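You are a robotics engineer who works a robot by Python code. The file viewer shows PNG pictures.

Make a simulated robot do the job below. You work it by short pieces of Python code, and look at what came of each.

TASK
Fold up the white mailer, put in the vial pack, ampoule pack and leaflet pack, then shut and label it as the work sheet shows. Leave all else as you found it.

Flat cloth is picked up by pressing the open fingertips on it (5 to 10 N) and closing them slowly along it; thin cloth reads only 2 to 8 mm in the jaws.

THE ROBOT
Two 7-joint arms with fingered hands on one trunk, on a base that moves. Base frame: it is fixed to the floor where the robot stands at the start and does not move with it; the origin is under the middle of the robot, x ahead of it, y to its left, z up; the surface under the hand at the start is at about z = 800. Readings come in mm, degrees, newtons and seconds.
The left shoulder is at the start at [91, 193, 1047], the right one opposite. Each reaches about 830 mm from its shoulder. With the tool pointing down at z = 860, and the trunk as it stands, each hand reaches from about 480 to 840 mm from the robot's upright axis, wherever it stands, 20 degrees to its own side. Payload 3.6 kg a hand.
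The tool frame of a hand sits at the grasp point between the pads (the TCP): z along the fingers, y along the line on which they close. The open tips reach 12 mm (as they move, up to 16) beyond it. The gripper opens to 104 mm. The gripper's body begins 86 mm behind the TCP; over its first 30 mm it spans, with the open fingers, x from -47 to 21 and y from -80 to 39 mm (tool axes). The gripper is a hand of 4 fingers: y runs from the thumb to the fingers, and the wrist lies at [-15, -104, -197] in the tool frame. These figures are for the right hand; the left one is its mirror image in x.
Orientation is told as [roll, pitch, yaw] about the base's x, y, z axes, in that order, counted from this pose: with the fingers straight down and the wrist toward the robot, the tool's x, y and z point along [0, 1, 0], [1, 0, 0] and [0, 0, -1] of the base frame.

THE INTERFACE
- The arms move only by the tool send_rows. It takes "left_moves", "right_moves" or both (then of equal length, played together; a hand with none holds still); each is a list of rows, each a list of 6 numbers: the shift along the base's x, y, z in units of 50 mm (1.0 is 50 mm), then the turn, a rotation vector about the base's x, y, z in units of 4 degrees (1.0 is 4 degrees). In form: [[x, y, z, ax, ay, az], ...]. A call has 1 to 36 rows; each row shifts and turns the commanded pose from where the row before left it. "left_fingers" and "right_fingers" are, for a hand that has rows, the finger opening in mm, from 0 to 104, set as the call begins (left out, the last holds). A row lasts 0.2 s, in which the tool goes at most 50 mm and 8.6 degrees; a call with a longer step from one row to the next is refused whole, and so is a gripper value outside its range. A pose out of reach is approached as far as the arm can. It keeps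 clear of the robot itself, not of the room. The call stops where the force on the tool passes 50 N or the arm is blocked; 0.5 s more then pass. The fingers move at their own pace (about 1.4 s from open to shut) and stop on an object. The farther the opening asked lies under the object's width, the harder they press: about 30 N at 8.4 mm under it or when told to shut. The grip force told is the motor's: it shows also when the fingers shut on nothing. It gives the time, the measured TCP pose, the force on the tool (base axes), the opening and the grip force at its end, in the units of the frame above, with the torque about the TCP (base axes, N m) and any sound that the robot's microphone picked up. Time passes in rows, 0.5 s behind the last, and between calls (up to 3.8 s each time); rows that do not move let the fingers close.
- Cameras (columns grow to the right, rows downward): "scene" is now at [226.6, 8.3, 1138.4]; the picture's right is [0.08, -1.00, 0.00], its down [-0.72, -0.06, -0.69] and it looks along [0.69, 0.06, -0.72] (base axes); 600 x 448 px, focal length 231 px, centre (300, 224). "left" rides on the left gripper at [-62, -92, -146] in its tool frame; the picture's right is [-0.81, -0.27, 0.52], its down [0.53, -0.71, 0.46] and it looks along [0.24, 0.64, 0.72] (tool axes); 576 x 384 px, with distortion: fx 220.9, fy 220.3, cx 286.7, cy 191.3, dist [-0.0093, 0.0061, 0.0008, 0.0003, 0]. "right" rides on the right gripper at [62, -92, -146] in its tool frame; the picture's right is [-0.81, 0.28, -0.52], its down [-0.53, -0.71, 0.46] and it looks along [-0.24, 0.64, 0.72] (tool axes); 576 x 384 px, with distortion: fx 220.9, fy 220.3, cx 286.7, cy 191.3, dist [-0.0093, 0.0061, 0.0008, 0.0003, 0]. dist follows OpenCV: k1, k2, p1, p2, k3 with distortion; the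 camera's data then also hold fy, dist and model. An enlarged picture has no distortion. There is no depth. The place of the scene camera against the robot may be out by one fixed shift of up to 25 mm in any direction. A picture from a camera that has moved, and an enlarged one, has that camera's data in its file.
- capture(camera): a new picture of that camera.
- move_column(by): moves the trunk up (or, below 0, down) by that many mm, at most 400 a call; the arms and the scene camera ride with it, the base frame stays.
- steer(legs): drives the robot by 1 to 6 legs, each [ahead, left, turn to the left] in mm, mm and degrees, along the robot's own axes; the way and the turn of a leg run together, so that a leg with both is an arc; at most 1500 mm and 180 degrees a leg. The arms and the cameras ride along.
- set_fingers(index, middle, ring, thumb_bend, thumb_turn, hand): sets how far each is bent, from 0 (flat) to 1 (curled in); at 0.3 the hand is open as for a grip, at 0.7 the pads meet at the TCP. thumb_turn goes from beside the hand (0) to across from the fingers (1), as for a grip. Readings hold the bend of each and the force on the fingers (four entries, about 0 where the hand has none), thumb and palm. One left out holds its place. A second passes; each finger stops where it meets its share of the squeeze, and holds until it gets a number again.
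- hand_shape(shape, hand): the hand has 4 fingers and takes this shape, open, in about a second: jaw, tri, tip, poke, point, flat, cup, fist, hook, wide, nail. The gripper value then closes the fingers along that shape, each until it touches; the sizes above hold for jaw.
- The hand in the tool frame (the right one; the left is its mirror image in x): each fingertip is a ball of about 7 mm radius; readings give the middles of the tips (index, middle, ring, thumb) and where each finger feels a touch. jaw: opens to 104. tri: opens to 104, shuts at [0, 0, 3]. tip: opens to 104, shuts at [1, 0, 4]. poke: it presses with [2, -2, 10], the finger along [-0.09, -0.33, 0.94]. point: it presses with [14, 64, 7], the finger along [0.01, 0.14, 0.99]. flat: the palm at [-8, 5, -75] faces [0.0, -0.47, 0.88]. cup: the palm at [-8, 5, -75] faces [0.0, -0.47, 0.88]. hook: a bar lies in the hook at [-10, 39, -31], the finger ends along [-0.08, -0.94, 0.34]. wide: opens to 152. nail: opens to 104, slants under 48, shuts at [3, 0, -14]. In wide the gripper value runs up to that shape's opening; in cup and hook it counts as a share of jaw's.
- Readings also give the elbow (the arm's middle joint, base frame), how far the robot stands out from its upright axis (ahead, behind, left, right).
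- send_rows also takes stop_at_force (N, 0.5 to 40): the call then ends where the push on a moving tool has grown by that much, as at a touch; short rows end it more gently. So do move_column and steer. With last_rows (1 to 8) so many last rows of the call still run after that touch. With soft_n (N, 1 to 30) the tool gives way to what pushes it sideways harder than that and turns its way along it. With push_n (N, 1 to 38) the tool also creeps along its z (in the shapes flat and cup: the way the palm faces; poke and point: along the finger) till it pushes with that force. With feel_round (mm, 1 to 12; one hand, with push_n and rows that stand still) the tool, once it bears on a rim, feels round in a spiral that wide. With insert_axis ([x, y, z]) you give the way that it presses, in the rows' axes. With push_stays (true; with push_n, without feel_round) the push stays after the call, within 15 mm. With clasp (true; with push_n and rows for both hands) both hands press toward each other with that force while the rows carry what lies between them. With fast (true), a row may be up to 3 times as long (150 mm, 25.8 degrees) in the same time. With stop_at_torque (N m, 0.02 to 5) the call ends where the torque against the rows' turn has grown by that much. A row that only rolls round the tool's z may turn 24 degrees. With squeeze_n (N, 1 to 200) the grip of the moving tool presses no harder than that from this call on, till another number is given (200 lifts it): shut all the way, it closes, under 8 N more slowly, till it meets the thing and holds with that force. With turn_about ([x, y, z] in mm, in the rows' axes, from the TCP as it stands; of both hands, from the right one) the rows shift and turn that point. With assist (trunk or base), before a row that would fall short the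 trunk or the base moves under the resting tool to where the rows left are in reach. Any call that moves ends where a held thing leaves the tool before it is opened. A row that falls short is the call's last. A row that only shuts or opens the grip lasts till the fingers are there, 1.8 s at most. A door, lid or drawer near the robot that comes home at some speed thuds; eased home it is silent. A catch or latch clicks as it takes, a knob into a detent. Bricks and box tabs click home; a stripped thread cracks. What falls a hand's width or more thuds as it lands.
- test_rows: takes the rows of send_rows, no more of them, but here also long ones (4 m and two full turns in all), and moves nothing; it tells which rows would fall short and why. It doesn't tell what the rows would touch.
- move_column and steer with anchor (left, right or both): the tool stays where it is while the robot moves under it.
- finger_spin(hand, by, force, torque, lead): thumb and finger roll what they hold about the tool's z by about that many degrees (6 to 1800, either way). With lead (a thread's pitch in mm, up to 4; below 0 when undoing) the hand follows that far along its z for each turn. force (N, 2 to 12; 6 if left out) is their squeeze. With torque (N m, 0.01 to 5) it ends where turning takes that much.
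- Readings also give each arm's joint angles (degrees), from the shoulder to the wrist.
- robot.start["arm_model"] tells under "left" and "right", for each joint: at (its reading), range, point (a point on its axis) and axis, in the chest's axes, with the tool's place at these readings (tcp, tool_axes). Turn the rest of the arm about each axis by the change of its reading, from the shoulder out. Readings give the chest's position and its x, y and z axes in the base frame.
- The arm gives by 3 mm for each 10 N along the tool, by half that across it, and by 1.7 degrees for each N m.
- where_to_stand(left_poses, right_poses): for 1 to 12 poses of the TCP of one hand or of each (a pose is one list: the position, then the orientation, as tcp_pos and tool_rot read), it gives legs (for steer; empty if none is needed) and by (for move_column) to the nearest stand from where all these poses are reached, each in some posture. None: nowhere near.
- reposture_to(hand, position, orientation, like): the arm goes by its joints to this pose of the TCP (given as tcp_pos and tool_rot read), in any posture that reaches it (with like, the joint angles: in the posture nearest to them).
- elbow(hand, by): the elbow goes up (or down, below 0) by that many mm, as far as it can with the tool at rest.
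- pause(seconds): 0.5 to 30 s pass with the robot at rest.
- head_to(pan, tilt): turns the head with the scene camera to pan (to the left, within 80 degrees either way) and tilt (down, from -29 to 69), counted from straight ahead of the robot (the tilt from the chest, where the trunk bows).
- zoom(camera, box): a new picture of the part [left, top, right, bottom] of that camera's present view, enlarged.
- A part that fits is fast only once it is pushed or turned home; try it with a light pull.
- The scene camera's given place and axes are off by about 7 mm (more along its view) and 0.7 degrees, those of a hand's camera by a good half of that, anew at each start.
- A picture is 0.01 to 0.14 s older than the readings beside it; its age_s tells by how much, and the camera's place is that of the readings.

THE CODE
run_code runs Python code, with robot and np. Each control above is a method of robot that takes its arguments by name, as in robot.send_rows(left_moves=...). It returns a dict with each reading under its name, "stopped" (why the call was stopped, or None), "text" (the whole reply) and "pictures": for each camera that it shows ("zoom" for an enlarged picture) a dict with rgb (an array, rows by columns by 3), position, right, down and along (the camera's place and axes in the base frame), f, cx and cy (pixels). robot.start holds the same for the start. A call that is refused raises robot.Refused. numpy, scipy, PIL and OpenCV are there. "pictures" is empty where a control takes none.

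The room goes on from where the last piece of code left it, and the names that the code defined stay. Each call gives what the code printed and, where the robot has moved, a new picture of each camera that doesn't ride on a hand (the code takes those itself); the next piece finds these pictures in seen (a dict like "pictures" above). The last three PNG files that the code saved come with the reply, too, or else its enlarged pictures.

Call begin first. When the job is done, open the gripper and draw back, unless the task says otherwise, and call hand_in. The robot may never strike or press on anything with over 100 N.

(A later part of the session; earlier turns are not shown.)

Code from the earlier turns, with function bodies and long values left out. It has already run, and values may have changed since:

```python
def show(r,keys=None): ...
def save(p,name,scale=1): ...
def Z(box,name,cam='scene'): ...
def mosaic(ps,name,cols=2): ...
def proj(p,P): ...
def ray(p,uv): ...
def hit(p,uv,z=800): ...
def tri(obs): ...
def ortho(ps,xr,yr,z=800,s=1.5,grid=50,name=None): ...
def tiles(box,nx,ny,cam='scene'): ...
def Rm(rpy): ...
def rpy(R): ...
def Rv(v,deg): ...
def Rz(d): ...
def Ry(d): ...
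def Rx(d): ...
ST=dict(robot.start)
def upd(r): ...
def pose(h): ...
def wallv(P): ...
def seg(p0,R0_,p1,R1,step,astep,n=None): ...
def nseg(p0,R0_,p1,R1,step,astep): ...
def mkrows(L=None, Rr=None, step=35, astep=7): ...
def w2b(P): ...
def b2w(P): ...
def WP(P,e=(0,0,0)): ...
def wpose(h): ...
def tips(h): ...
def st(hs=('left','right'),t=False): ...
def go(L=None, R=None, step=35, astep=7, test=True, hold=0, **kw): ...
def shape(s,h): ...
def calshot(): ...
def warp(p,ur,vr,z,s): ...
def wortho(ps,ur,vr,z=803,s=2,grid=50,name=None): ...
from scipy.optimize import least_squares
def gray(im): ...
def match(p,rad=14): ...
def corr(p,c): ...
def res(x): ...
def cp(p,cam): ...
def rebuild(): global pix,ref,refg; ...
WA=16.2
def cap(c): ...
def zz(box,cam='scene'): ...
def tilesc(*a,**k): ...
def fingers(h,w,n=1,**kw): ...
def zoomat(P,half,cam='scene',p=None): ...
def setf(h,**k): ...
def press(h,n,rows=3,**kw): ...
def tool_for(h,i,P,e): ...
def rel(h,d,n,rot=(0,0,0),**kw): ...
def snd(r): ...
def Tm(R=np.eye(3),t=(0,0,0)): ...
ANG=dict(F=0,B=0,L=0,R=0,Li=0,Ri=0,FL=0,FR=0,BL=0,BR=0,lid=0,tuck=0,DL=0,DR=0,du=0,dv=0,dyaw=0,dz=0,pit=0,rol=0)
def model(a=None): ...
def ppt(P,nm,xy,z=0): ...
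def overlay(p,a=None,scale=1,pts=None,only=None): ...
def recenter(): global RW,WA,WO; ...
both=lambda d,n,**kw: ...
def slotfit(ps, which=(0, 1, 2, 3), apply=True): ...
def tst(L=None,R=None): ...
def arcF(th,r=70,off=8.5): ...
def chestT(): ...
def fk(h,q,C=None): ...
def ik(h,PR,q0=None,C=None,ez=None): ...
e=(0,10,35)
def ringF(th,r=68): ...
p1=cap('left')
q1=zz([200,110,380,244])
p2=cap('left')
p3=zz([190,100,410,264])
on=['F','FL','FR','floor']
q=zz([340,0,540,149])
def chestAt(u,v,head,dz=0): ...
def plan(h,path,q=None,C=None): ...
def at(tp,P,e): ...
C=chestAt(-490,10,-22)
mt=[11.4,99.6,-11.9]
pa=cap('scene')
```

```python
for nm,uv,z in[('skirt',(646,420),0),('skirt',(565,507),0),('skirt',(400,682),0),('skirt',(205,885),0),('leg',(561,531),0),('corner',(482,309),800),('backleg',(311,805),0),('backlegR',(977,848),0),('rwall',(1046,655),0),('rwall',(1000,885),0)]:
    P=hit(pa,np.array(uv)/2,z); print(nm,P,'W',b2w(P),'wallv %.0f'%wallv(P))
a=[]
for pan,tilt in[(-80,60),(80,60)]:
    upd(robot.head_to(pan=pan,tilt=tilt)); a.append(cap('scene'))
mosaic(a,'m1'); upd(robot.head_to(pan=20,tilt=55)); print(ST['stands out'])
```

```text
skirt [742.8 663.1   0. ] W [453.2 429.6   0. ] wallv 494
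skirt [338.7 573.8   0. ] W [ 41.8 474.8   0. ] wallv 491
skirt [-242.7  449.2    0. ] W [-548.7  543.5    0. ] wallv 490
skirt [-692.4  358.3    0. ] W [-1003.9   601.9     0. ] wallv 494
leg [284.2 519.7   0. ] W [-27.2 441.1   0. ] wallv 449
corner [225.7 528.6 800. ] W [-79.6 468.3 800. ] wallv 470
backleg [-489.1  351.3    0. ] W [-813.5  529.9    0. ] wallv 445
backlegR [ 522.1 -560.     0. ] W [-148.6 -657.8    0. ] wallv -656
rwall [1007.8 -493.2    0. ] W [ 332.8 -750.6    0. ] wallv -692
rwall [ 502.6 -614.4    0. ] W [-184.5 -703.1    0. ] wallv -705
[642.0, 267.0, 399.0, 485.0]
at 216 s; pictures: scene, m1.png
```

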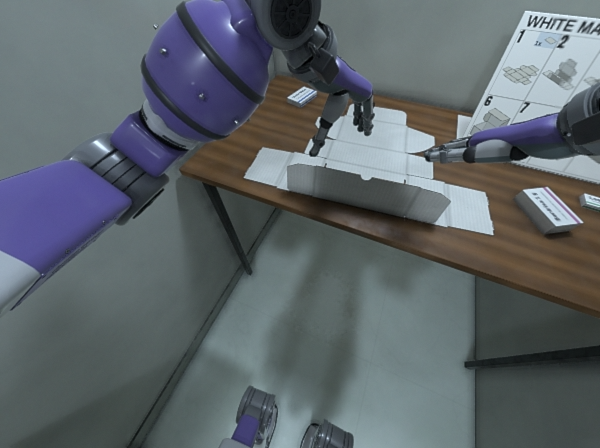

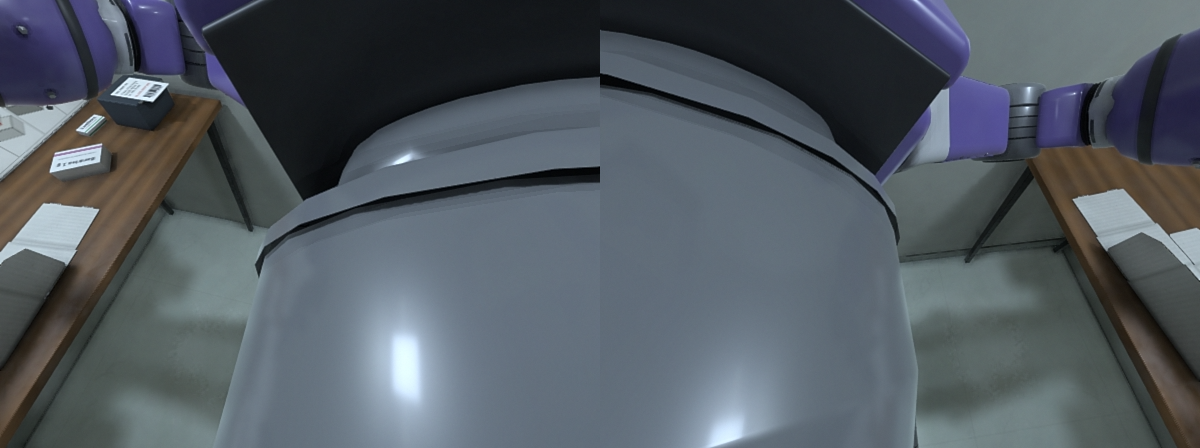

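```python
def drive(u,v,head):
    x,y,h=ST['robot x, y, heading']; d=(w2b([u,v,0])-[x,y,0])@Rz(h); t=WA+head-h
    # the way and the turn run together: give the chord in the axes of mid-turn
    d2=d@Rz(t/2)
    r=upd(robot.steer(legs=[[float(d2[0]),float(d2[1]),float(t)]])); x,y,h=ST['robot x, y, heading']
    print('base now W',b2w([x,y,0]),round(h-WA,1),r['stopped'])
go(L=([-100,150,960],(0,0,-30)))
drive(-490,0,-22)
shape('flat','left'); shape('jaw','right'); fingers('right',50,3)
upd(robot.head_to(pan=22,tilt=55)); st(t=True)
go(L=([60,260,900],(0,5,-70)),R=([-66,25,935],(0,0,0))); st(t=True)
p1=cap('left');p2=cap('right'); slotfit([p1,p2]); ANG['F']=95
mosaic([overlay(p1),overlay(p2)],'m1')
```

```text
base now W [-488.6   -3.6    0. ] -21.9 None
left [ 53.4 -47.2 960. ] [  0.    0.2 -48.5] F [-1.6  0.1  0.3] w 0.1 flat ff [0.1, 0.0, 0.0, 0.0, 0.0, 0.0] elb [-89.2 260.9 991.7] wall 263
  tips [[108.1, -127.1, 984.5], [131.5, -119.6, 979.0], [142.4, -100.5, 984.2], [59.6, -116.4, 1006.6]] J [76.6, 42.2, -29.0, 118.4, 56.0, -93.1, 20.8]
right [ -70.1 -322.   949.5] [ 0.1  9.9 11.5] F [ 0.7  0.3 -0.7] w 49.0 jaw ff [0.0, 0.0, 0.0, 0.1, 0.0, 0.0] elb [-370.1 -490.9 1068.4] 
  tips [[-41.1, -310.4, 939.8], [-37.1, -326.8, 939.3], [-32.9, -343.0, 944.2], [-101.5, -329.4, 951.9]] J [98.2, 48.3, -57.5, 112.8, 70.9, -85.1, 24.0]
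left [ 60.2 260.2 900. ] [  0.    4.8 -69.9] F [-1.  -0.1 -0.2] w 0.1 flat ff [0.0, 0.0, 0.1, 0.1, 0.0, 0.0] elb [-226.6  416.8 1032.7] wall 402
  tips [[82.6, 164.3, 916.7], [106.8, 163.2, 910.5], [124.2, 176.6, 916.1], [41.9, 190.2, 942.0]] J [20.4, 68.3, 25.4, 97.7, 94.1, -85.0, -47.4]
right [-67.1  24.4 935. ] [-0.2  0.   0.2] F [-0.8 -0.1  0.7] w 49.0 jaw ff [0.0, 0.1, 0.0, 0.0, 0.0, 0.0] elb [-186.1 -277.7 1093.3] 
  tips [[-35.2, 30.1, 930.7], [-34.4, 13.2, 930.4], [-34.3, -3.5, 935.5], [-99.8, 24.4, 932.0]] J [111.2, -4.3, -85.1, 111.6, 46.3, -98.5, 87.0]
slots 5 pose [0.6 0.3 0.1] rms 0.84
at 225 s; pictures: scene, m1.png
```

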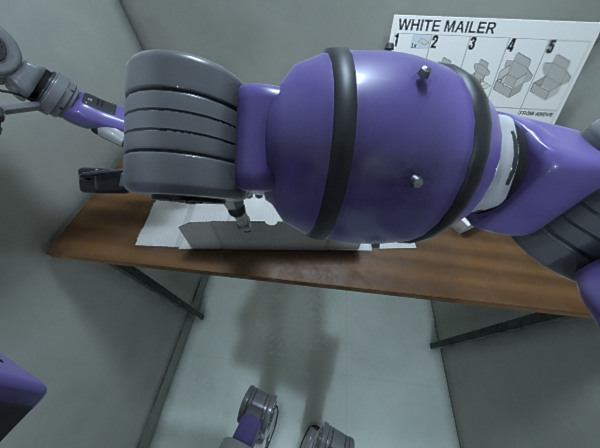

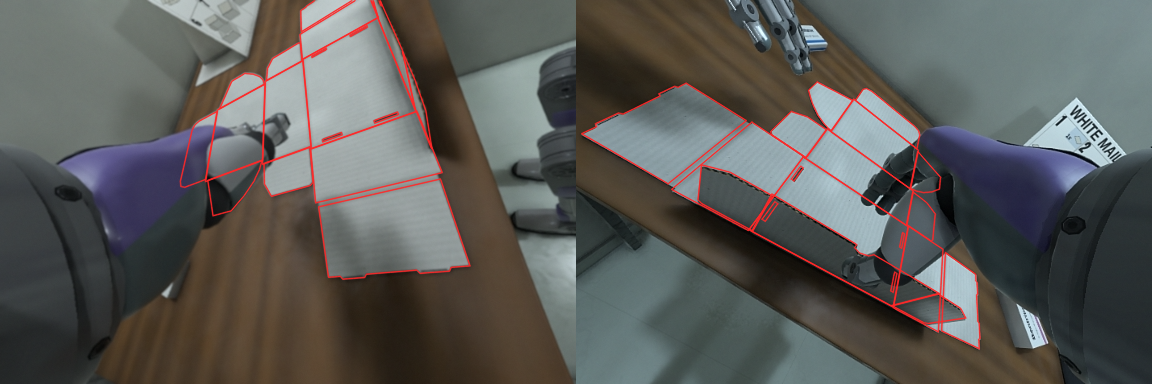

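```python
go(R=([-64,12,858],(0,2,0)),step=15)
fingers('right',0,6,squeeze_n=15); st(['right'],t=True); print(ST['right_grip_force'])
go(R=([-60,12,918],(0,2,0)),step=6,hold=4); st(['right'],t=True); print(ST['right_mean force'],ST['right_torque'])
p1=cap('left');p2=cap('right')
mosaic([p1,p2,zoomat([100,130,820],110,'left'),zoomat([100,130,820],90,'right')],'m1')
```

```text
right [-64.4  12.5 859.2] [-0.   1.8  0.1] F [ 1.1 -0.5  0.1] w 0.0 jaw ff [7.8, 2.8, 3.3, 0.1, 13.6, 0.0] elb [-195.1 -290.1 1062.7] 
  tips [[-59.5, 17.8, 854.8], [-59.2, 2.4, 856.3], [-60.9, -15.8, 858.7], [-73.4, 13.1, 856.3]] J [106.5, -1.0, -94.4, 109.7, 40.5, -90.1, 88.8]
15.0
right [-60.   12.8 917.8] [-0.   2.3 -0.3] F [-0.  -0.6 -0.1] w 0.0 jaw ff [8.1, 2.5, 3.4, 0.0, 13.9, 0.1] elb [-187.2 -287.3 1094.8] 
  tips [[-55.1, 18.0, 913.4], [-54.9, 2.6, 914.9], [-56.7, -15.6, 917.3], [-69.0, 13.5, 915.0]] J [111.3, -1.8, -87.2, 110.2, 47.9, -94.7, 86.4]
[-0.19, 0.01, -0.54] [-0.02, 0.02, 0.07]
at 233 s; pictures: scene, m1.png
```

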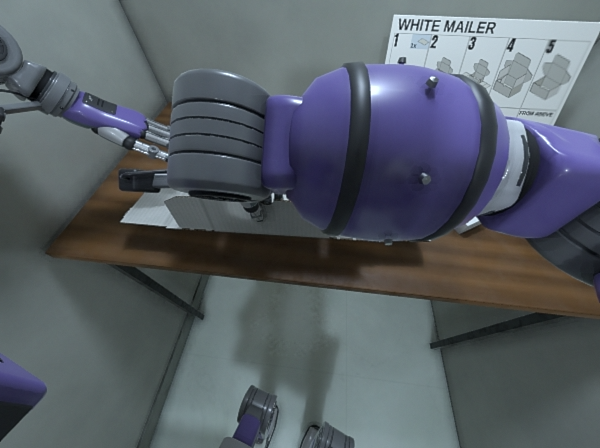

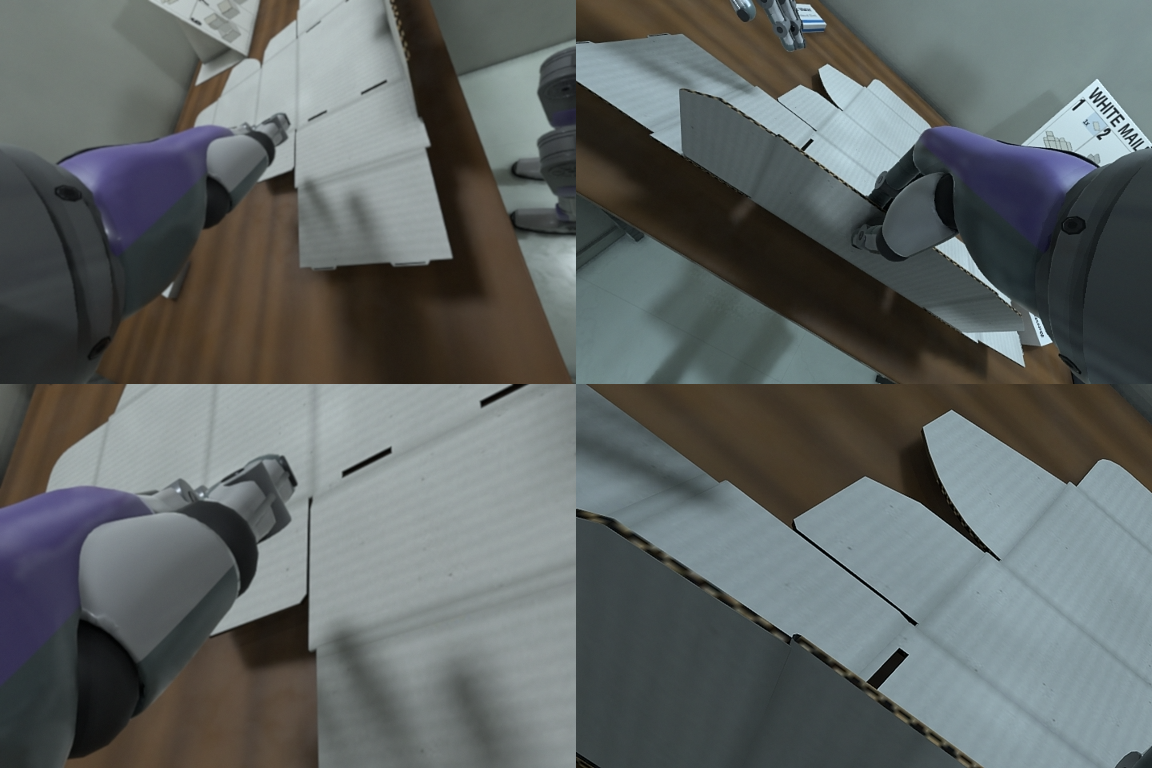

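```python
za=zoomat([100,130,820],110,'left'); zb=zoomat([100,130,820],90,'right')
def triw(*obs):
    X,e=tri(obs); return b2w(X).round(1),np.round(e,1)
print('ear corner',triw((za,(304,213)),(zb,(217,141))))
print('side corner',triw((za,(310,266)),(zb,(148,97))))
print('slit end',triw((za,(311,115)),(zb,(339,239))))
go(R=([-56,12,935],(0,0,0)),step=6)
mt=ST['left_fingertips'][1]
plan('left',[at(mt,[135,190,812],(0,0,-82)),at(mt,[135,100,812],(0,0,-82))])
go(L=[at(mt,[135,195,860],(0,3,-80)),at(mt,[135,190,813],(0,0,-80))],step=15); st(t=True)
mosaic([cap('left'),cap('right'),zoomat([120,170,820],110,'left'),zoomat([120,170,820],90,'right')],'m1')
```

```text
ear corner (array([ 81.1, 160.5, 840.3]), array([0.9, 0.9]))
side corner (array([ 79.4, 190. , 839.9]), array([0.9, 0.9]))
slit end (array([ 75.6,  99.3, 839. ]), array([0.4, 0.4]))
l [ 46  57   5  64  88 -90 -83] err 0.1 elb [-177.  364.  986.] wr [110. 399. 990.] wall 355
l [ 46  52   1  77  84 -86 -69] err 0.0 elb [-176.  344.  963.] wr [110. 309. 990.] wall 335
left [107.3 292.2 793.9] [ -0.4   0.2 -80.2] F [ 1.1 -0.6 -0.1] w 0.1 flat ff [0.0, 0.0, 0.0, 0.0, 0.4, 0.0] elb [-183.9  377.3 1004.7] wall 368
  tips [[112.0, 195.5, 818.4], [135.7, 189.6, 812.9], [155.2, 200.1, 817.8], [76.7, 229.7, 841.7]] J [43.5, 61.5, -0.5, 66.0, 95.3, -84.4, -80.4]
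right [-55.8  11.5 934.2] [ 0.1  0.  -0. ] F [ 0.1 -0.3 -1.2] w 0.0 jaw ff [8.2, 2.9, 2.7, 0.0, 13.6, 0.0] elb [-186.6 -288.6 1103.8] 
  tips [[-50.7, 16.7, 930.0], [-50.5, 1.3, 931.5], [-52.3, -16.9, 933.8], [-64.7, 12.1, 931.0]] J [112.7, -1.6, -86.0, 111.3, 47.4, -95.5, 86.3]
at 236 s; pictures: scene, m1.png
```

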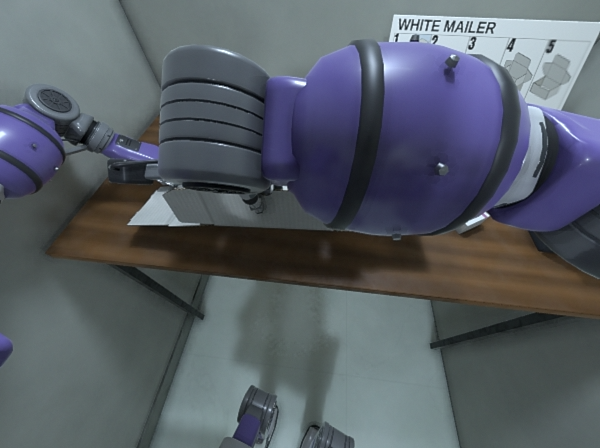

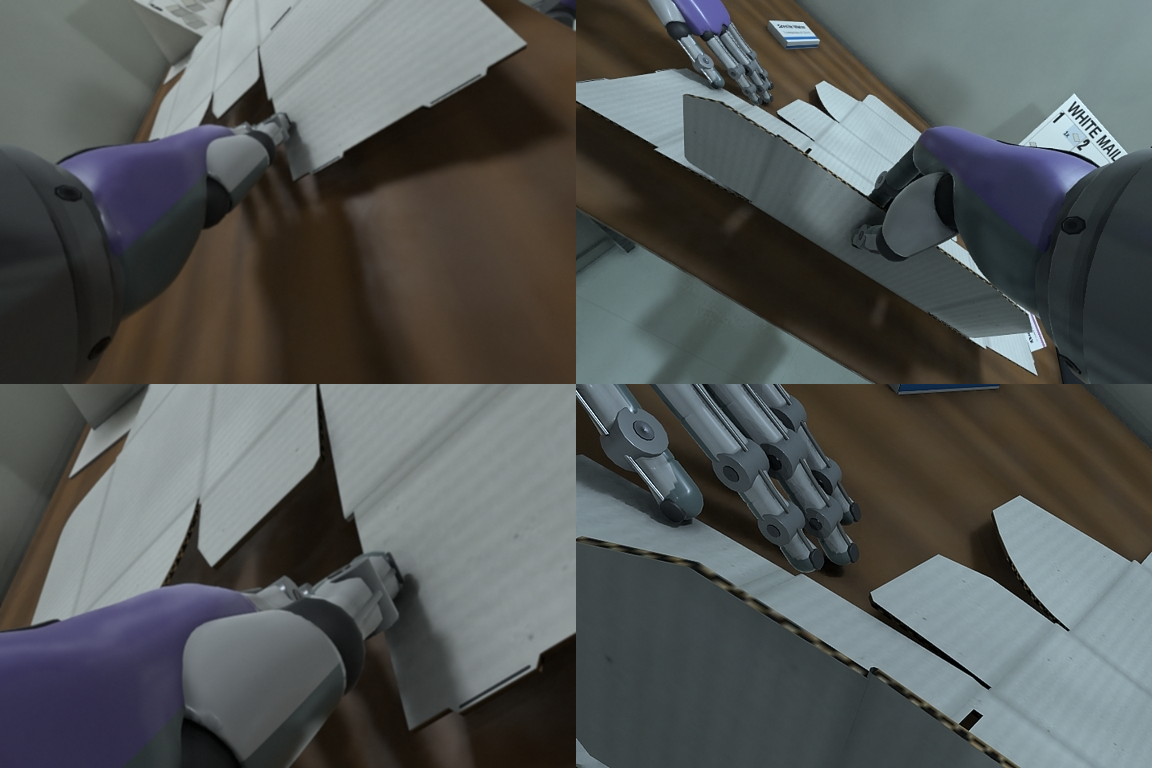

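```python
go(L=[at(mt,[152,188,812],(0,-3,-85)),at(mt,[152,82,812],(0,-6,-88))],step=10); st(t=True)
a=[cap('left'),cap('right')]
go(R=([-64,12,862],(0,2,0)),step=6,hold=3); st(t=True); print(ST['right_mean force'],ST['left_mean force'])
a+=[cap('left'),cap('right')]
mosaic(a,'m1')
```

```text
left [138.5 185.  781.6] [ -0.   -5.9 -87.7] F [ 1.   0.9 -1. ] w 0.1 flat ff [0.0, 0.8, 0.1, 0.0, 1.2, 0.0] elb [-141.6  318.2  972.6] wall 314
  tips [[130.3, 91.7, 816.1], [152.8, 81.9, 812.4], [173.7, 90.6, 816.1], [100.4, 132.0, 834.5]] J [58.7, 49.6, -9.4, 61.3, 90.1, -86.1, -82.1]
right [-56.   11.6 934.5] [ 0.1  0.  -0.1] F [-0.8 -1.4  1.3] w 0.0 jaw ff [9.4, 3.1, 0.8, 0.1, 14.0, 0.1] elb [-186.6 -288.6 1103.8] 
  tips [[-50.1, 17.7, 930.0], [-52.6, 0.5, 931.6], [-54.2, -15.8, 934.4], [-62.3, 11.9, 931.1]] J [112.7, -1.6, -85.9, 111.3, 47.4, -95.5, 86.4]
left [138.6 185.3 781.5] [  0.1  -5.9 -87.7] F [ 0.2 -0.8  0. ] w 0.1 flat ff [0.8, 0.1, 0.0, 0.0, 0.0, 0.0] elb [-139.9  319.9  972.2] wall 316
  tips [[130.1, 92.4, 814.9], [153.3, 81.1, 811.8], [173.7, 90.9, 816.1], [100.4, 132.3, 834.3]] J [58.6, 49.7, -9.3, 61.5, 90.1, -86.1, -82.0]
right [-63.8  13.2 861.6] [-0.   1.9  0.2] F [1.  0.1 2.5] w 0.0 jaw ff [11.2, 2.8, 0.3, 0.0, 14.3, 0.0] elb [-195.6 -290.4 1068.9] 
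  tips [[-58.1, 19.3, 856.9], [-60.5, 2.1, 858.6], [-61.9, -13.4, 862.5], [-72.8, 14.4, 858.9]] J [107.1, -1.1, -94.3, 109.6, 41.2, -90.0, 88.9]
[-0.44, 0.02, 1.56] [0.04, 0.14, -1.09]
at 244 s; pictures: scene, m1.png
```

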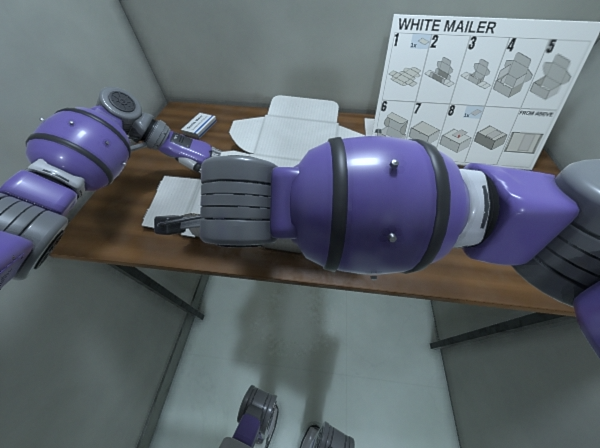

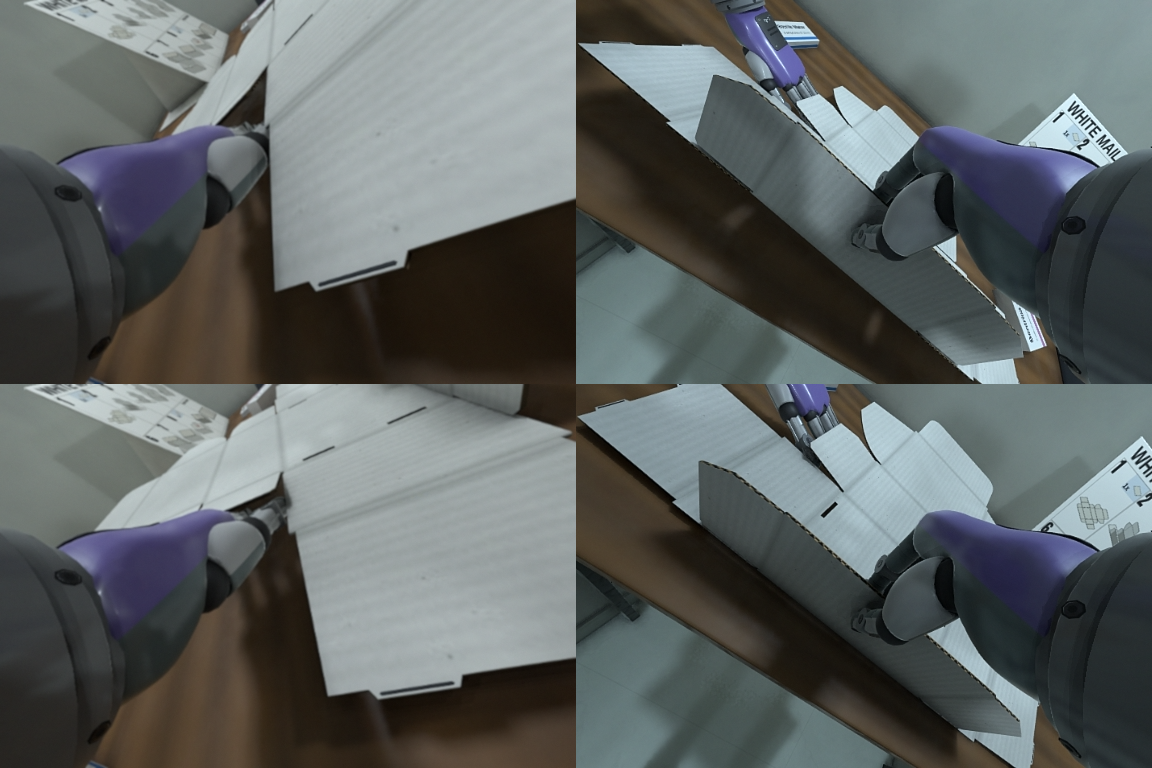

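```python
fingers('right',60,5,squeeze_n=200)
go(R=[([-64,12,925],(0,0,0)),([-30,-130,950],(0,0,60))],step=20); fingers('right',104,3); st(t=True)
p1=cap('left');p2=cap('right');p3=zz([130,70,430,294]); 
mosaic([overlay(p1),overlay(p2),overlay(p3)],'m1')
```

```text
left [138.7 185.2 781.6] [  0.1  -5.9 -87.7] F [-0.3  0.7 -0.8] w 0.1 flat ff [0.1, 0.5, 0.1, 0.0, 0.0, 0.0] elb [-142.   320.   970.2] wall 316
  tips [[130.8, 92.9, 812.3], [153.5, 81.7, 813.3], [173.8, 90.7, 816.2], [100.4, 132.2, 834.4]] J [58.7, 49.8, -9.2, 61.9, 90.2, -86.2, -81.7]
right [ -29.9 -128.8  951.2] [-0.1 -0.1 60.1] F [ 0.   0.9 -0.1] w 98.1 jaw ff [0.0, 0.1, 0.1, 0.0, 0.0, 0.1] elb [-273.3 -430.5 1106.3] 
  tips [[-6.8, -76.6, 948.6], [8.4, -83.1, 947.3], [23.3, -91.6, 950.8], [-59.3, -180.9, 949.6]] J [113.2, 28.9, -79.0, 103.4, 91.3, -62.0, -9.7]
at 256 s; pictures: scene, m1.png
```

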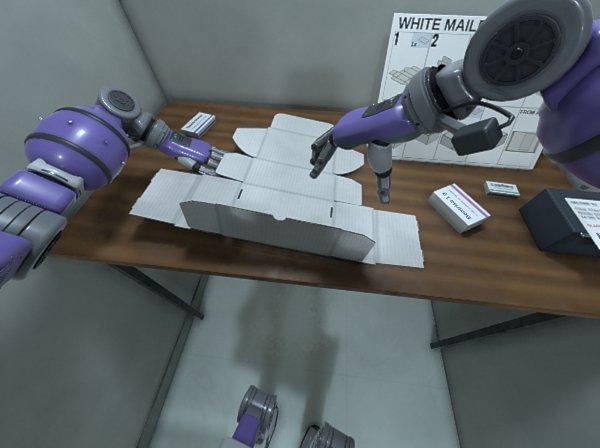

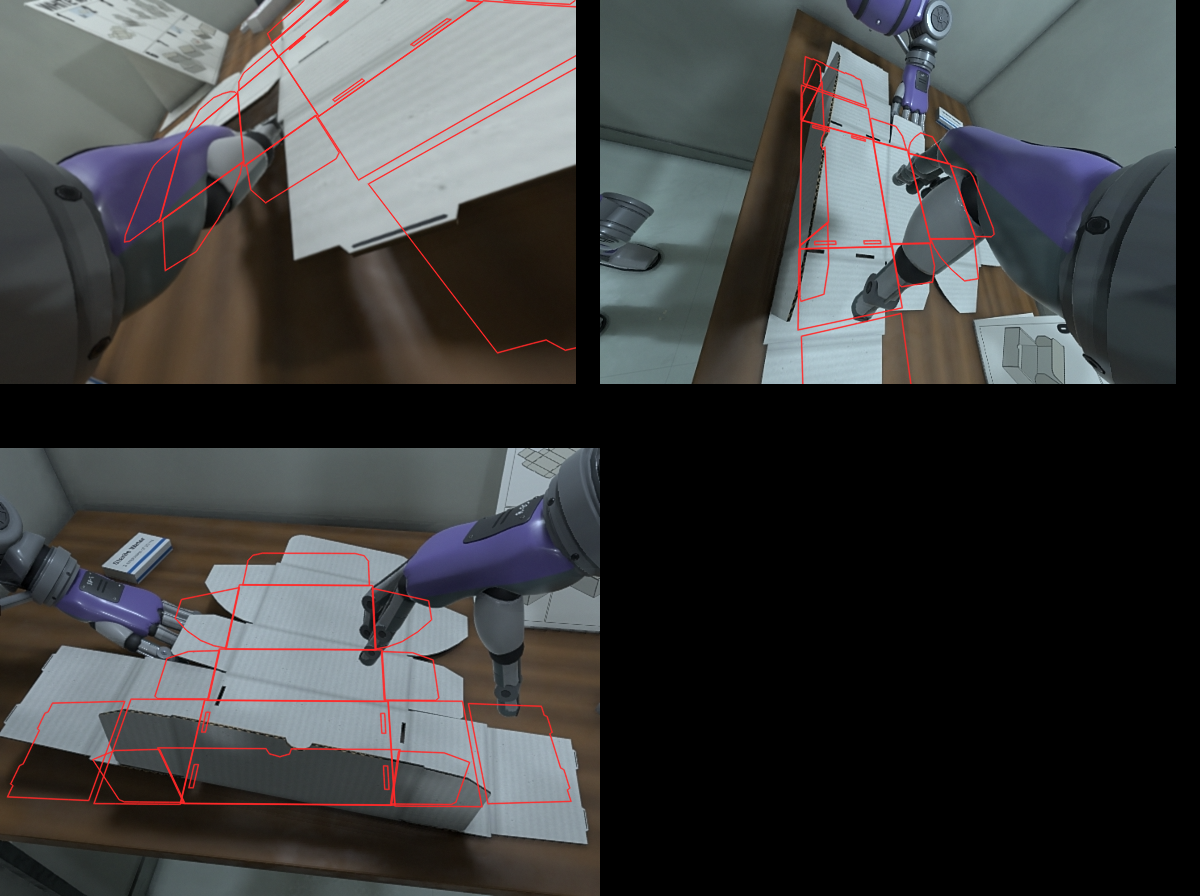

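```python
def fitm(names,obs,apply=True,prior=0.02):
    x0=np.array([ANG[n] for n in names],float)
    def f(x):
        P=model(dict(zip(names,x))); out=[]
        for p,uv,nm,xy in obs:
            X=w2b(ppt(P,nm,xy)); dist=(X-p['position'])@p['along']
            out+=list((proj(p,X)[0]-uv)*dist/p['f'])
        return np.r_[out,prior*(x-x0)]
    s=least_squares(f,x0,loss='soft_l1',f_scale=2)
    print({n:round(float(v),1) for n,v in zip(names,s.x)},'res mm',np.hypot(*s.fun[:2*len(obs)].reshape(-1,2).T).round(1))
    if apply: ANG.update({n:float(v) for n,v in zip(names,s.x)})
SL=[(36.5,101.75),(-36.5,101.75),(36.5,-101.75),(-36.5,-101.75)]
fitm(['du','dv','dyaw','dz','pit','rol'],[(p3,(220.5,247),'floor',SL[0]),(p3,(403,285),'floor',SL[2]),(p2,(265,256),'floor',SL[2]),(p2,(224,252),'floor',SL[3]),(p2,(257,137),'floor',SL[0]),(p2,(237,124),'floor',SL[1])])
mosaic([overlay(p2),overlay(p3)],'m1')
```

```text
{'du': -3.0, 'dv': -20.8, 'dyaw': -1.9, 'dz': 27.7, 'pit': 17.1, 'rol': 10.1} res mm [ 5.6  1.2  1.6  1.3 23.2 11. ]
at 256 s; pictures: m1.png
```

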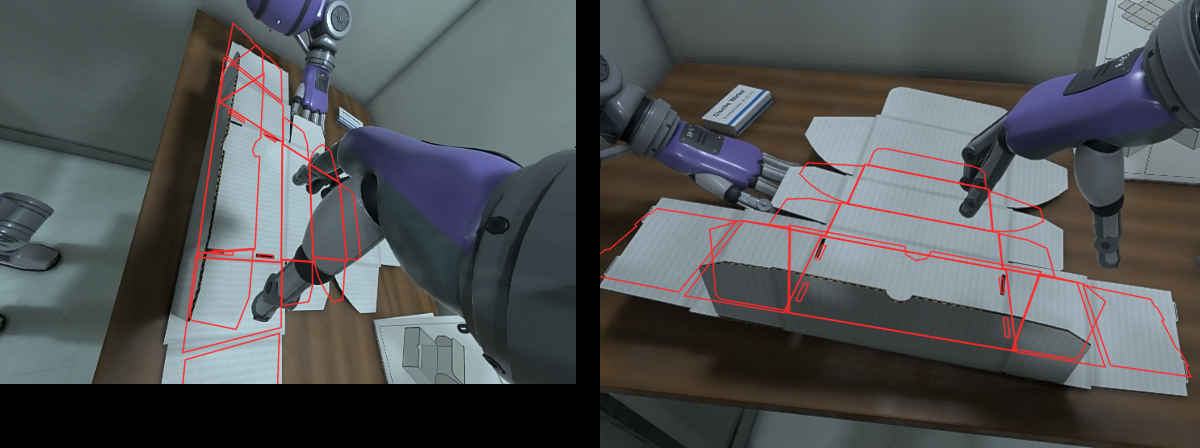

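```python
ANG.update(du=0,dv=-20,dyaw=-7,dz=10,pit=-3,rol=5)
fitm(['du','dv','dyaw','dz','pit','rol','F'],[(p3,(220.5,247),'floor',SL[0]),(p3,(403,285),'floor',SL[2]),(p2,(265,256),'floor',SL[2]),(p2,(224,252),'floor',SL[3]),(p2,(271,138),'floor',SL[0]),(p2,(236,123),'floor',SL[1]),(p3,(298,301),'F',(76,0))])
mosaic([overlay(p2),overlay(p3)],'m1')
```

```text
{'du': -1.2, 'dv': -18.2, 'dyaw': -5.2, 'dz': 22.3, 'pit': 9.7, 'rol': 8.1, 'F': 74.8} res mm [4.  1.6 2.3 5.9 2.9 3.4 2.3]
at 256 s; pictures: m1.png
```

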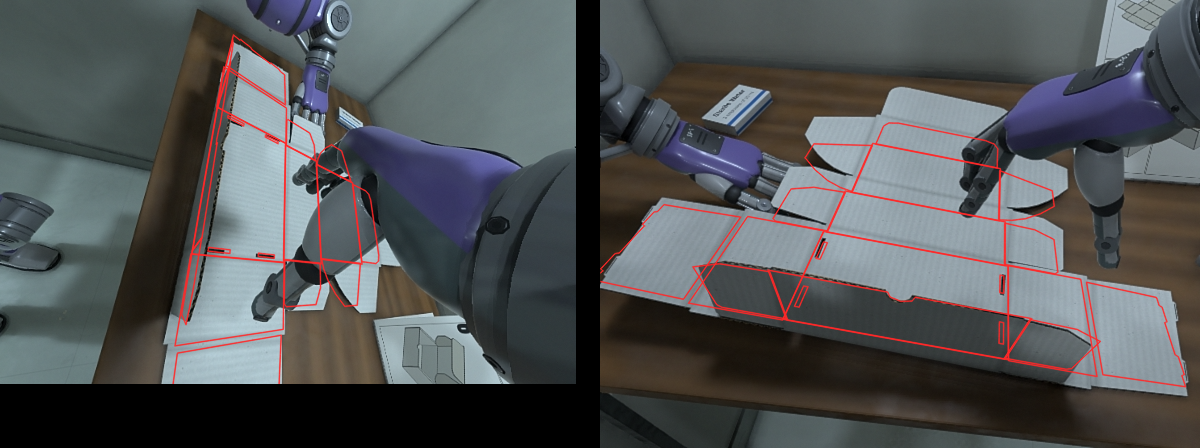

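```python
go(R=[([15,-15,930],(0,-1.5,82)),([15,-15,850],(0,-1.5,82))],step=25)
go(R=([15,-15,818],(0,-1.5,82)),step=5); st(t=True)
press('right',14,8,push_stays=True); st(t=True)
ANG.update(du=0,dv=-19,dyaw=-7,dz=0,pit=0,rol=0,F=92,B=20)
p1=cap('left');p2=cap('right');p3=zz([150,80,410,274]); slotfit([p2,p3])
mosaic([overlay(p1),overlay(p2),overlay(p3)],'m1',cols=3)
```

```text
left [138.5 185.1 781.4] [  0.1  -5.8 -87.6] F [-0.6  0.1 -1.7] w 0.1 flat ff [0.0, 1.2, 0.0, 0.0, 0.1, 0.0] elb [-140.6  314.9  974.2] wall 311
  tips [[130.9, 94.3, 810.7], [153.1, 84.1, 810.0], [173.8, 90.7, 815.8], [100.4, 131.9, 834.1]] J [58.7, 49.7, -9.3, 61.6, 90.0, -86.1, -81.9]
right [ 15.8 -15.6 818.8] [-0.1 -1.6 82.1] F [-0.9 -1.   1.4] w 98.1 jaw ff [0.0, 1.3, 0.1, 0.0, 0.0, 0.0] elb [-209.5 -308.7 1035.4] 
  tips [[17.7, 41.5, 817.7], [34.2, 41.2, 816.5], [51.1, 38.8, 819.9], [8.0, -74.8, 815.6]] J [100.2, 2.8, -83.9, 70.0, 95.9, -58.4, -45.7]
left [137.7 184.5 781.7] [  0.1  -5.7 -87.6] F [ 0.6  0.3 -0.8] w 0.1 flat ff [0.0, 1.5, 0.0, 0.1, 0.0, 0.1] elb [-140.6  314.9  974.2] wall 311
  tips [[131.0, 94.7, 810.1], [152.1, 81.0, 816.8], [173.0, 90.0, 815.9], [99.6, 131.3, 834.3]] J [58.7, 49.7, -9.4, 61.7, 90.0, -86.1, -81.9]
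right [ 17.2 -14.5 811.9] [-0.2 -2.  81.9] F [-0.8 -2.6 14.3] w 103.3 jaw ff [0.1, 9.6, 0.0, 0.1, 4.5, 0.1] elb [-212.5 -305.9 1026.4] 
  tips [[19.3, 42.6, 811.2], [35.8, 42.2, 810.0], [52.7, 39.8, 813.4], [8.9, -73.9, 808.7]] J [99.2, 2.6, -83.6, 69.0, 95.7, -57.9, -46.8]
few slots 0
at 262 s; pictures: scene, m1.png
```

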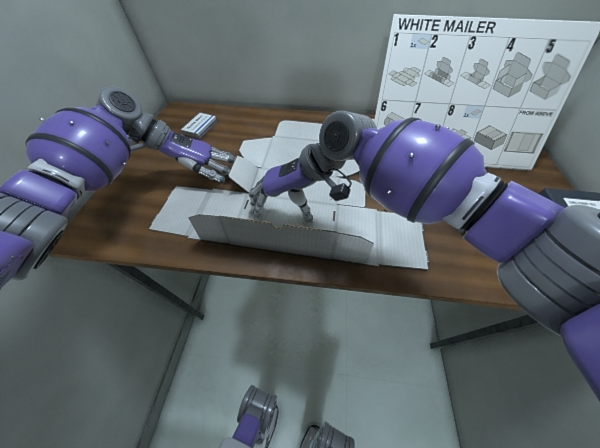

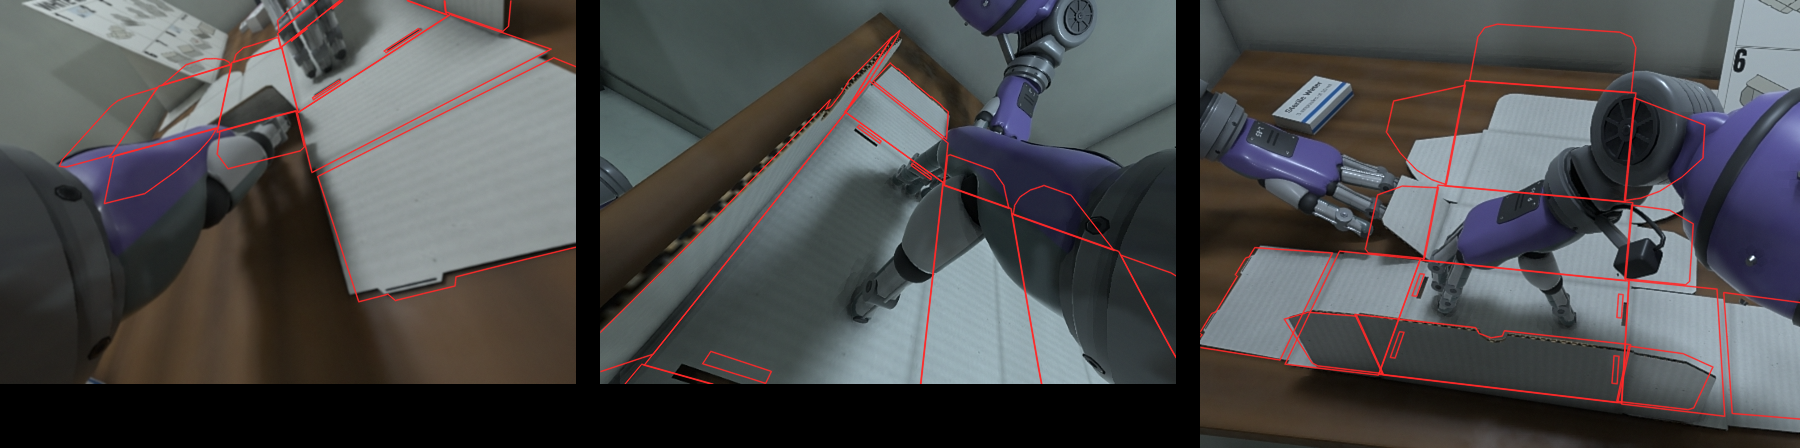

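```python
ANG.update(B=5,BL=35)
fitm(['du','dv','dyaw'],[(p3,(222,287),'floor',SL[0]),(p3,(425,313),'floor',SL[2]),(p2,(266,137),'floor',SL[1]),(p1,(403,41),'floor',SL[1]),(p1,(327,92),'floor',SL[0])]); recenter(); st(t=True)
a=[]
for v in (98,88,78):
    go(L=at(mt,[138,v,809],(0,-13,-84)),step=4); st(['left'],t=True)
    a.append(zoomat([120,120,830],70,'scene'))
a.append(cap('left'))
mosaic([overlay(q,only=['B','BL','floor']) for q in a],'m1')
```

```text
{'du': -5.0, 'dv': -22.0, 'dyaw': -8.7} res mm [0.7 0.7 3.  1.9 4.7]
frame [453.8  88.3   0. ] 10.0
left [109.7 225.8 781.7] [  0.1  -5.7 -78.9] F [ 0.6  0.4 -0.8] w 0.1 flat ff [0.0, 1.5, 0.0, 0.1, 0.0, 0.1] elb [-185.1  312.4  974.2] wall 311
  tips [[116.7, 135.9, 810.1], [139.6, 125.6, 816.8], [159.0, 137.7, 815.9], [80.2, 167.4, 834.3]] J [58.7, 49.7, -9.4, 61.7, 90.0, -86.1, -81.9]
right [ 20.9  10.8 811.9] [-0.2 -2.  90.6] F [-0.4 -2.7 14.3] w 103.3 jaw ff [0.1, 9.6, 0.0, 0.1, 4.5, 0.1] elb [-161.9 -312.1 1026.4] 
  tips [[14.3, 67.5, 811.2], [30.6, 69.7, 810.0], [47.7, 69.8, 813.4], [21.7, -49.2, 808.7]] J [99.2, 2.6, -83.6, 69.0, 95.7, -57.9, -46.8]
left [118.9 198.5 766.5] [  0.1 -13.1 -83.7] F [ 0.8  5.  -2.5] w 0.1 flat ff [0.3, 7.1, 0.0, 0.1, 0.0, 0.0] elb [-165.7  288.5  964. ] wall 286
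  tips [[116.3, 112.0, 808.2], [140.5, 102.0, 806.9], [160.1, 111.8, 812.8], [83.8, 149.9, 825.3]] J [63.9, 44.3, -10.3, 50.6, 92.3, -89.1, -92.0]
left [118.  184.5 766.1] [ -0.1 -13.1 -83.7] F [ 1.5  5.8 -2.9] w 0.1 flat ff [0.6, 6.6, 0.0, 0.0, 0.1, 0.0] elb [-169.6  287.7  961.6] wall 285
  tips [[114.9, 96.5, 810.9], [140.2, 86.7, 810.3], [159.2, 97.8, 812.3], [83.0, 136.0, 825.1]] J [62.8, 43.7, -10.2, 53.4, 92.1, -88.3, -90.0]
left [116.6 175.5 765.1] [  0.  -13.  -83.7] F [ 3.1  4.2 -3.4] w 0.1 flat ff [0.8, 4.9, 0.0, 0.1, 0.0, 0.0] elb [-170.6  287.2  963.2] wall 285
  tips [[116.0, 87.6, 807.1], [136.7, 78.7, 807.1], [157.8, 88.8, 811.2], [81.5, 126.9, 823.9]] J [61.8, 43.4, -10.1, 55.9, 91.9, -87.3, -88.2]
at 268 s; pictures: scene, m1.png
```

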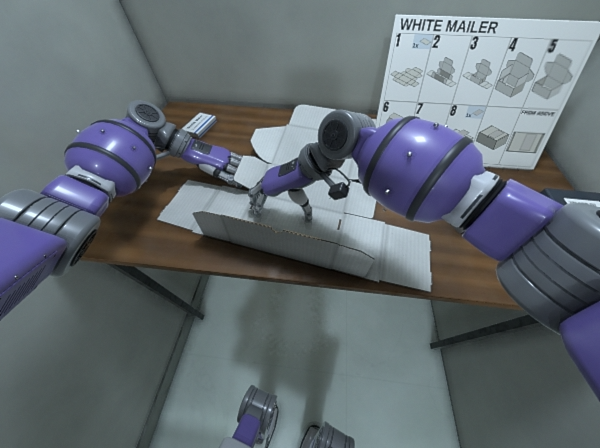

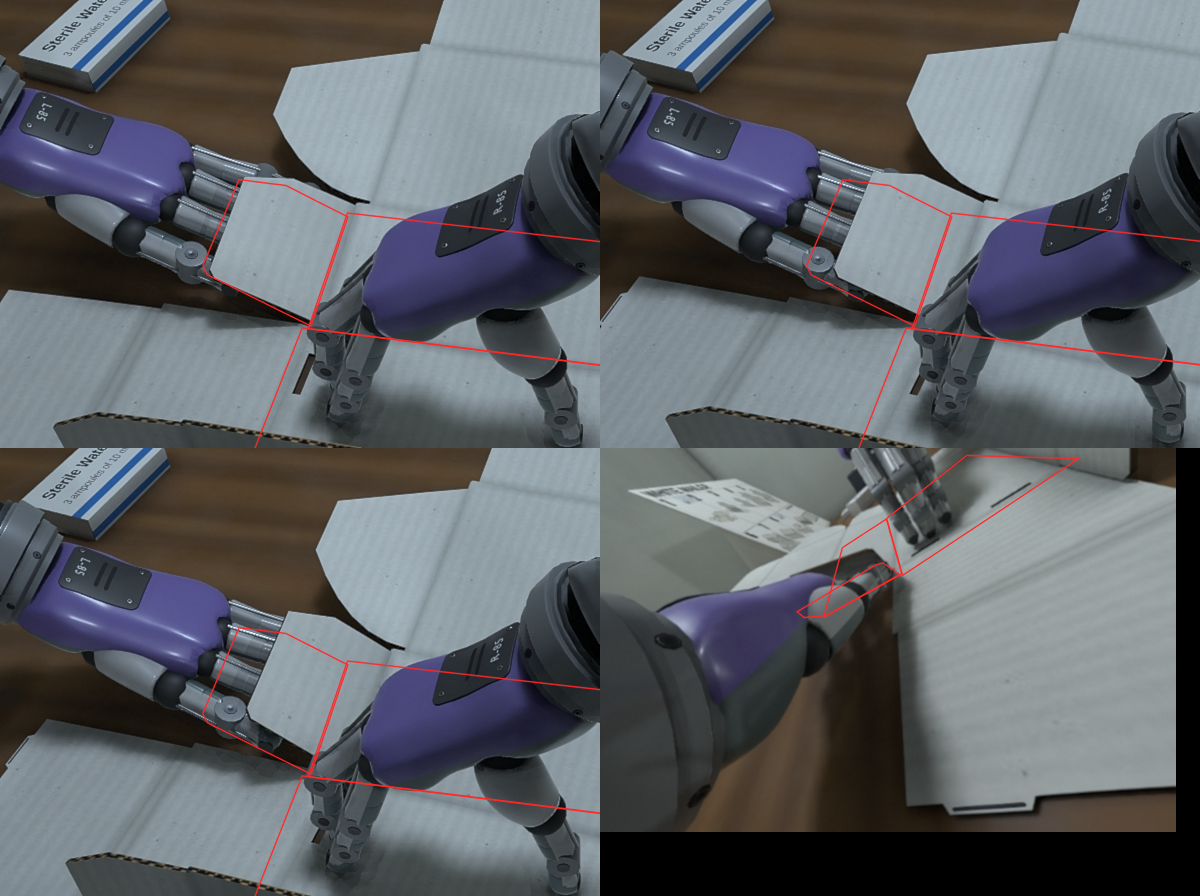

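```python
p1=cap('left');p2=cap('right');p3=zz([160,80,440,289]); p4=zoomat([120,90,815],70,'left'); st(t=True)
mosaic([p2,p3,p4,zoomat([130,80,815],45,'scene')],'m1')
```

```text
left [116.6 175.5 765.1] [  0.  -13.  -83.7] F [ 3.1  4.2 -3.4] w 0.1 flat ff [0.8, 4.9, 0.0, 0.1, 0.0, 0.0] elb [-170.6  287.2  963.2] wall 285
  tips [[116.0, 87.6, 807.1], [136.7, 78.7, 807.1], [157.8, 88.8, 811.2], [81.5, 126.9, 823.9]] J [61.8, 43.4, -10.1, 55.9, 91.9, -87.3, -88.2]
right [ 20.2  10.7 812.3] [-0.  -1.5 90.7] F [-1.2 -0.8 13.2] w 93.9 jaw ff [0.0, 6.0, 0.0, 0.0, 7.2, 0.1] elb [-157.1 -307.9 1030.3] 
  tips [[13.5, 67.4, 811.1], [31.2, 72.0, 811.3], [47.0, 69.8, 813.2], [19.7, -47.0, 809.6]] J [99.5, 2.3, -83.8, 68.8, 95.5, -58.2, -46.3]
at 271 s; pictures: m1.png
```

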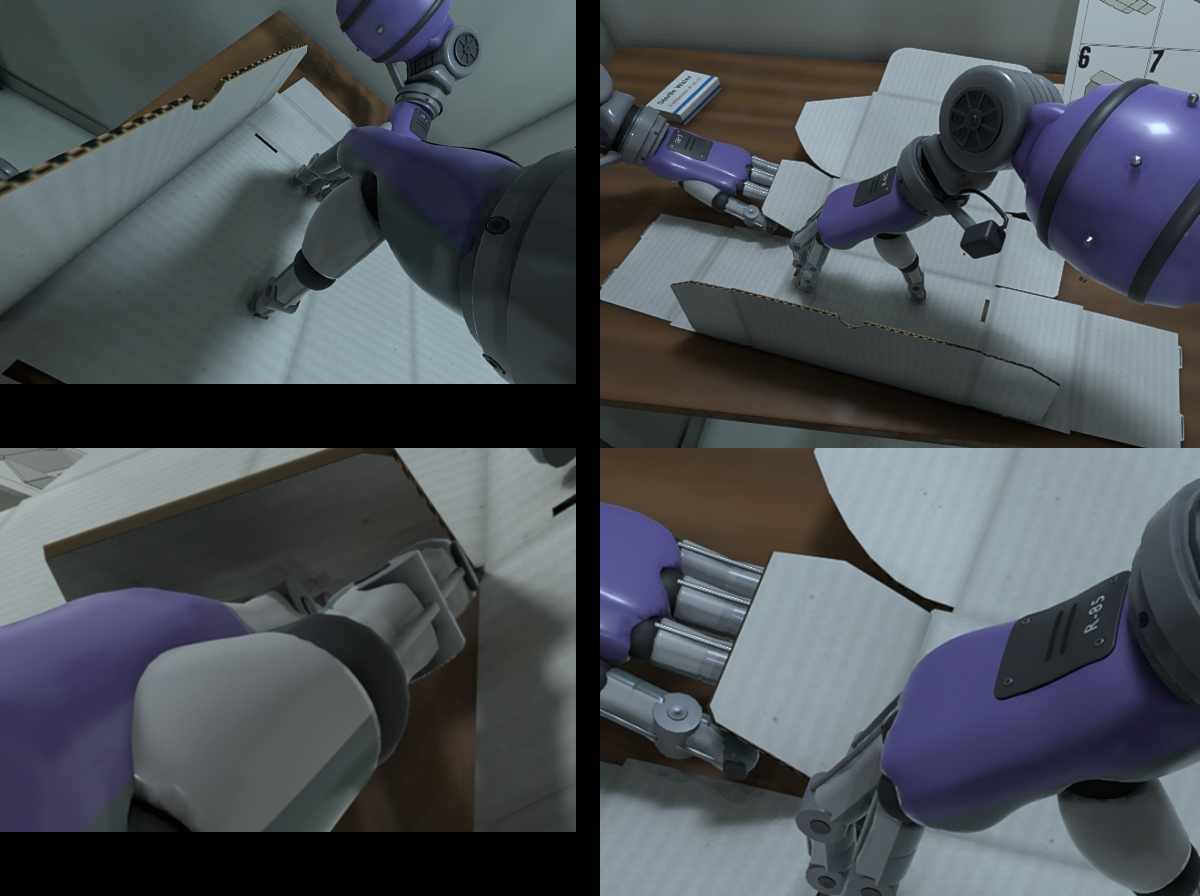

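```python
p5=zoomat([130,80,815],45,'scene')
ANG.update(dyaw=-8,dv=-12,B=10,BL=45)
fitm(['du','dv','dyaw'],[(p2,(266,143),'floor',SL[1]),(p3,(386,310),'floor',SL[2]),(p3,(579,333),'Ri',(85,63.5)),(p3,(61,214),'Li',(85,-63.5)),(p3,(470,432),'R',(88,-70.5))])
fitm(['B','lid','BL'],[(p5,(330,164),'B',(88,105.5)),(p5,(174,103),'BL',(65,-70)),(p5,(112,267),'BL',(65,-6)),(p3,(275,92),'lid',(135.5,97.5)),(p3,(207,101),'DL',(79,-101))])
recenter(); st(t=True)
mosaic([overlay(p3),overlay(p5),overlay(p4),overlay(p2)],'m1')
```

```text
{'du': -9.1, 'dv': -11.2, 'dyaw': -7.2} res mm [2.6 0.5 1.3 2.4 0.6]
{'B': 16.3, 'lid': -2.8, 'BL': 46.7} res mm [2.7 1.  3.5 1.2 1.4]
frame [446.8  75.7   0. ] 2.79
left [101.3 201.  765.1] [ -0.  -13.  -76.5] F [ 2.5  4.6 -3.4] w 0.1 flat ff [0.8, 4.9, 0.0, 0.1, 0.0, 0.0] elb [-197.7  275.8  963.2] wall 285
  tips [[111.6, 113.7, 807.1], [133.3, 107.4, 807.1], [153.0, 120.1, 811.2], [72.6, 148.3, 823.9]] J [61.8, 43.4, -10.1, 55.9, 91.9, -87.3, -88.2]
right [ 26.3  25.4 812.3] [-0.  -1.5 97.9] F [-1.  -1.  13.2] w 93.9 jaw ff [0.0, 6.0, 0.0, 0.0, 7.2, 0.1] elb [-109.6 -312.9 1030.3] 
  tips [[12.6, 80.8, 811.1], [29.5, 87.6, 811.3], [45.5, 87.4, 813.2], [33.1, -31.9, 809.6]] J [99.5, 2.3, -83.8, 68.8, 95.5, -58.2, -46.3]
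at 273 s; pictures: m1.png
```

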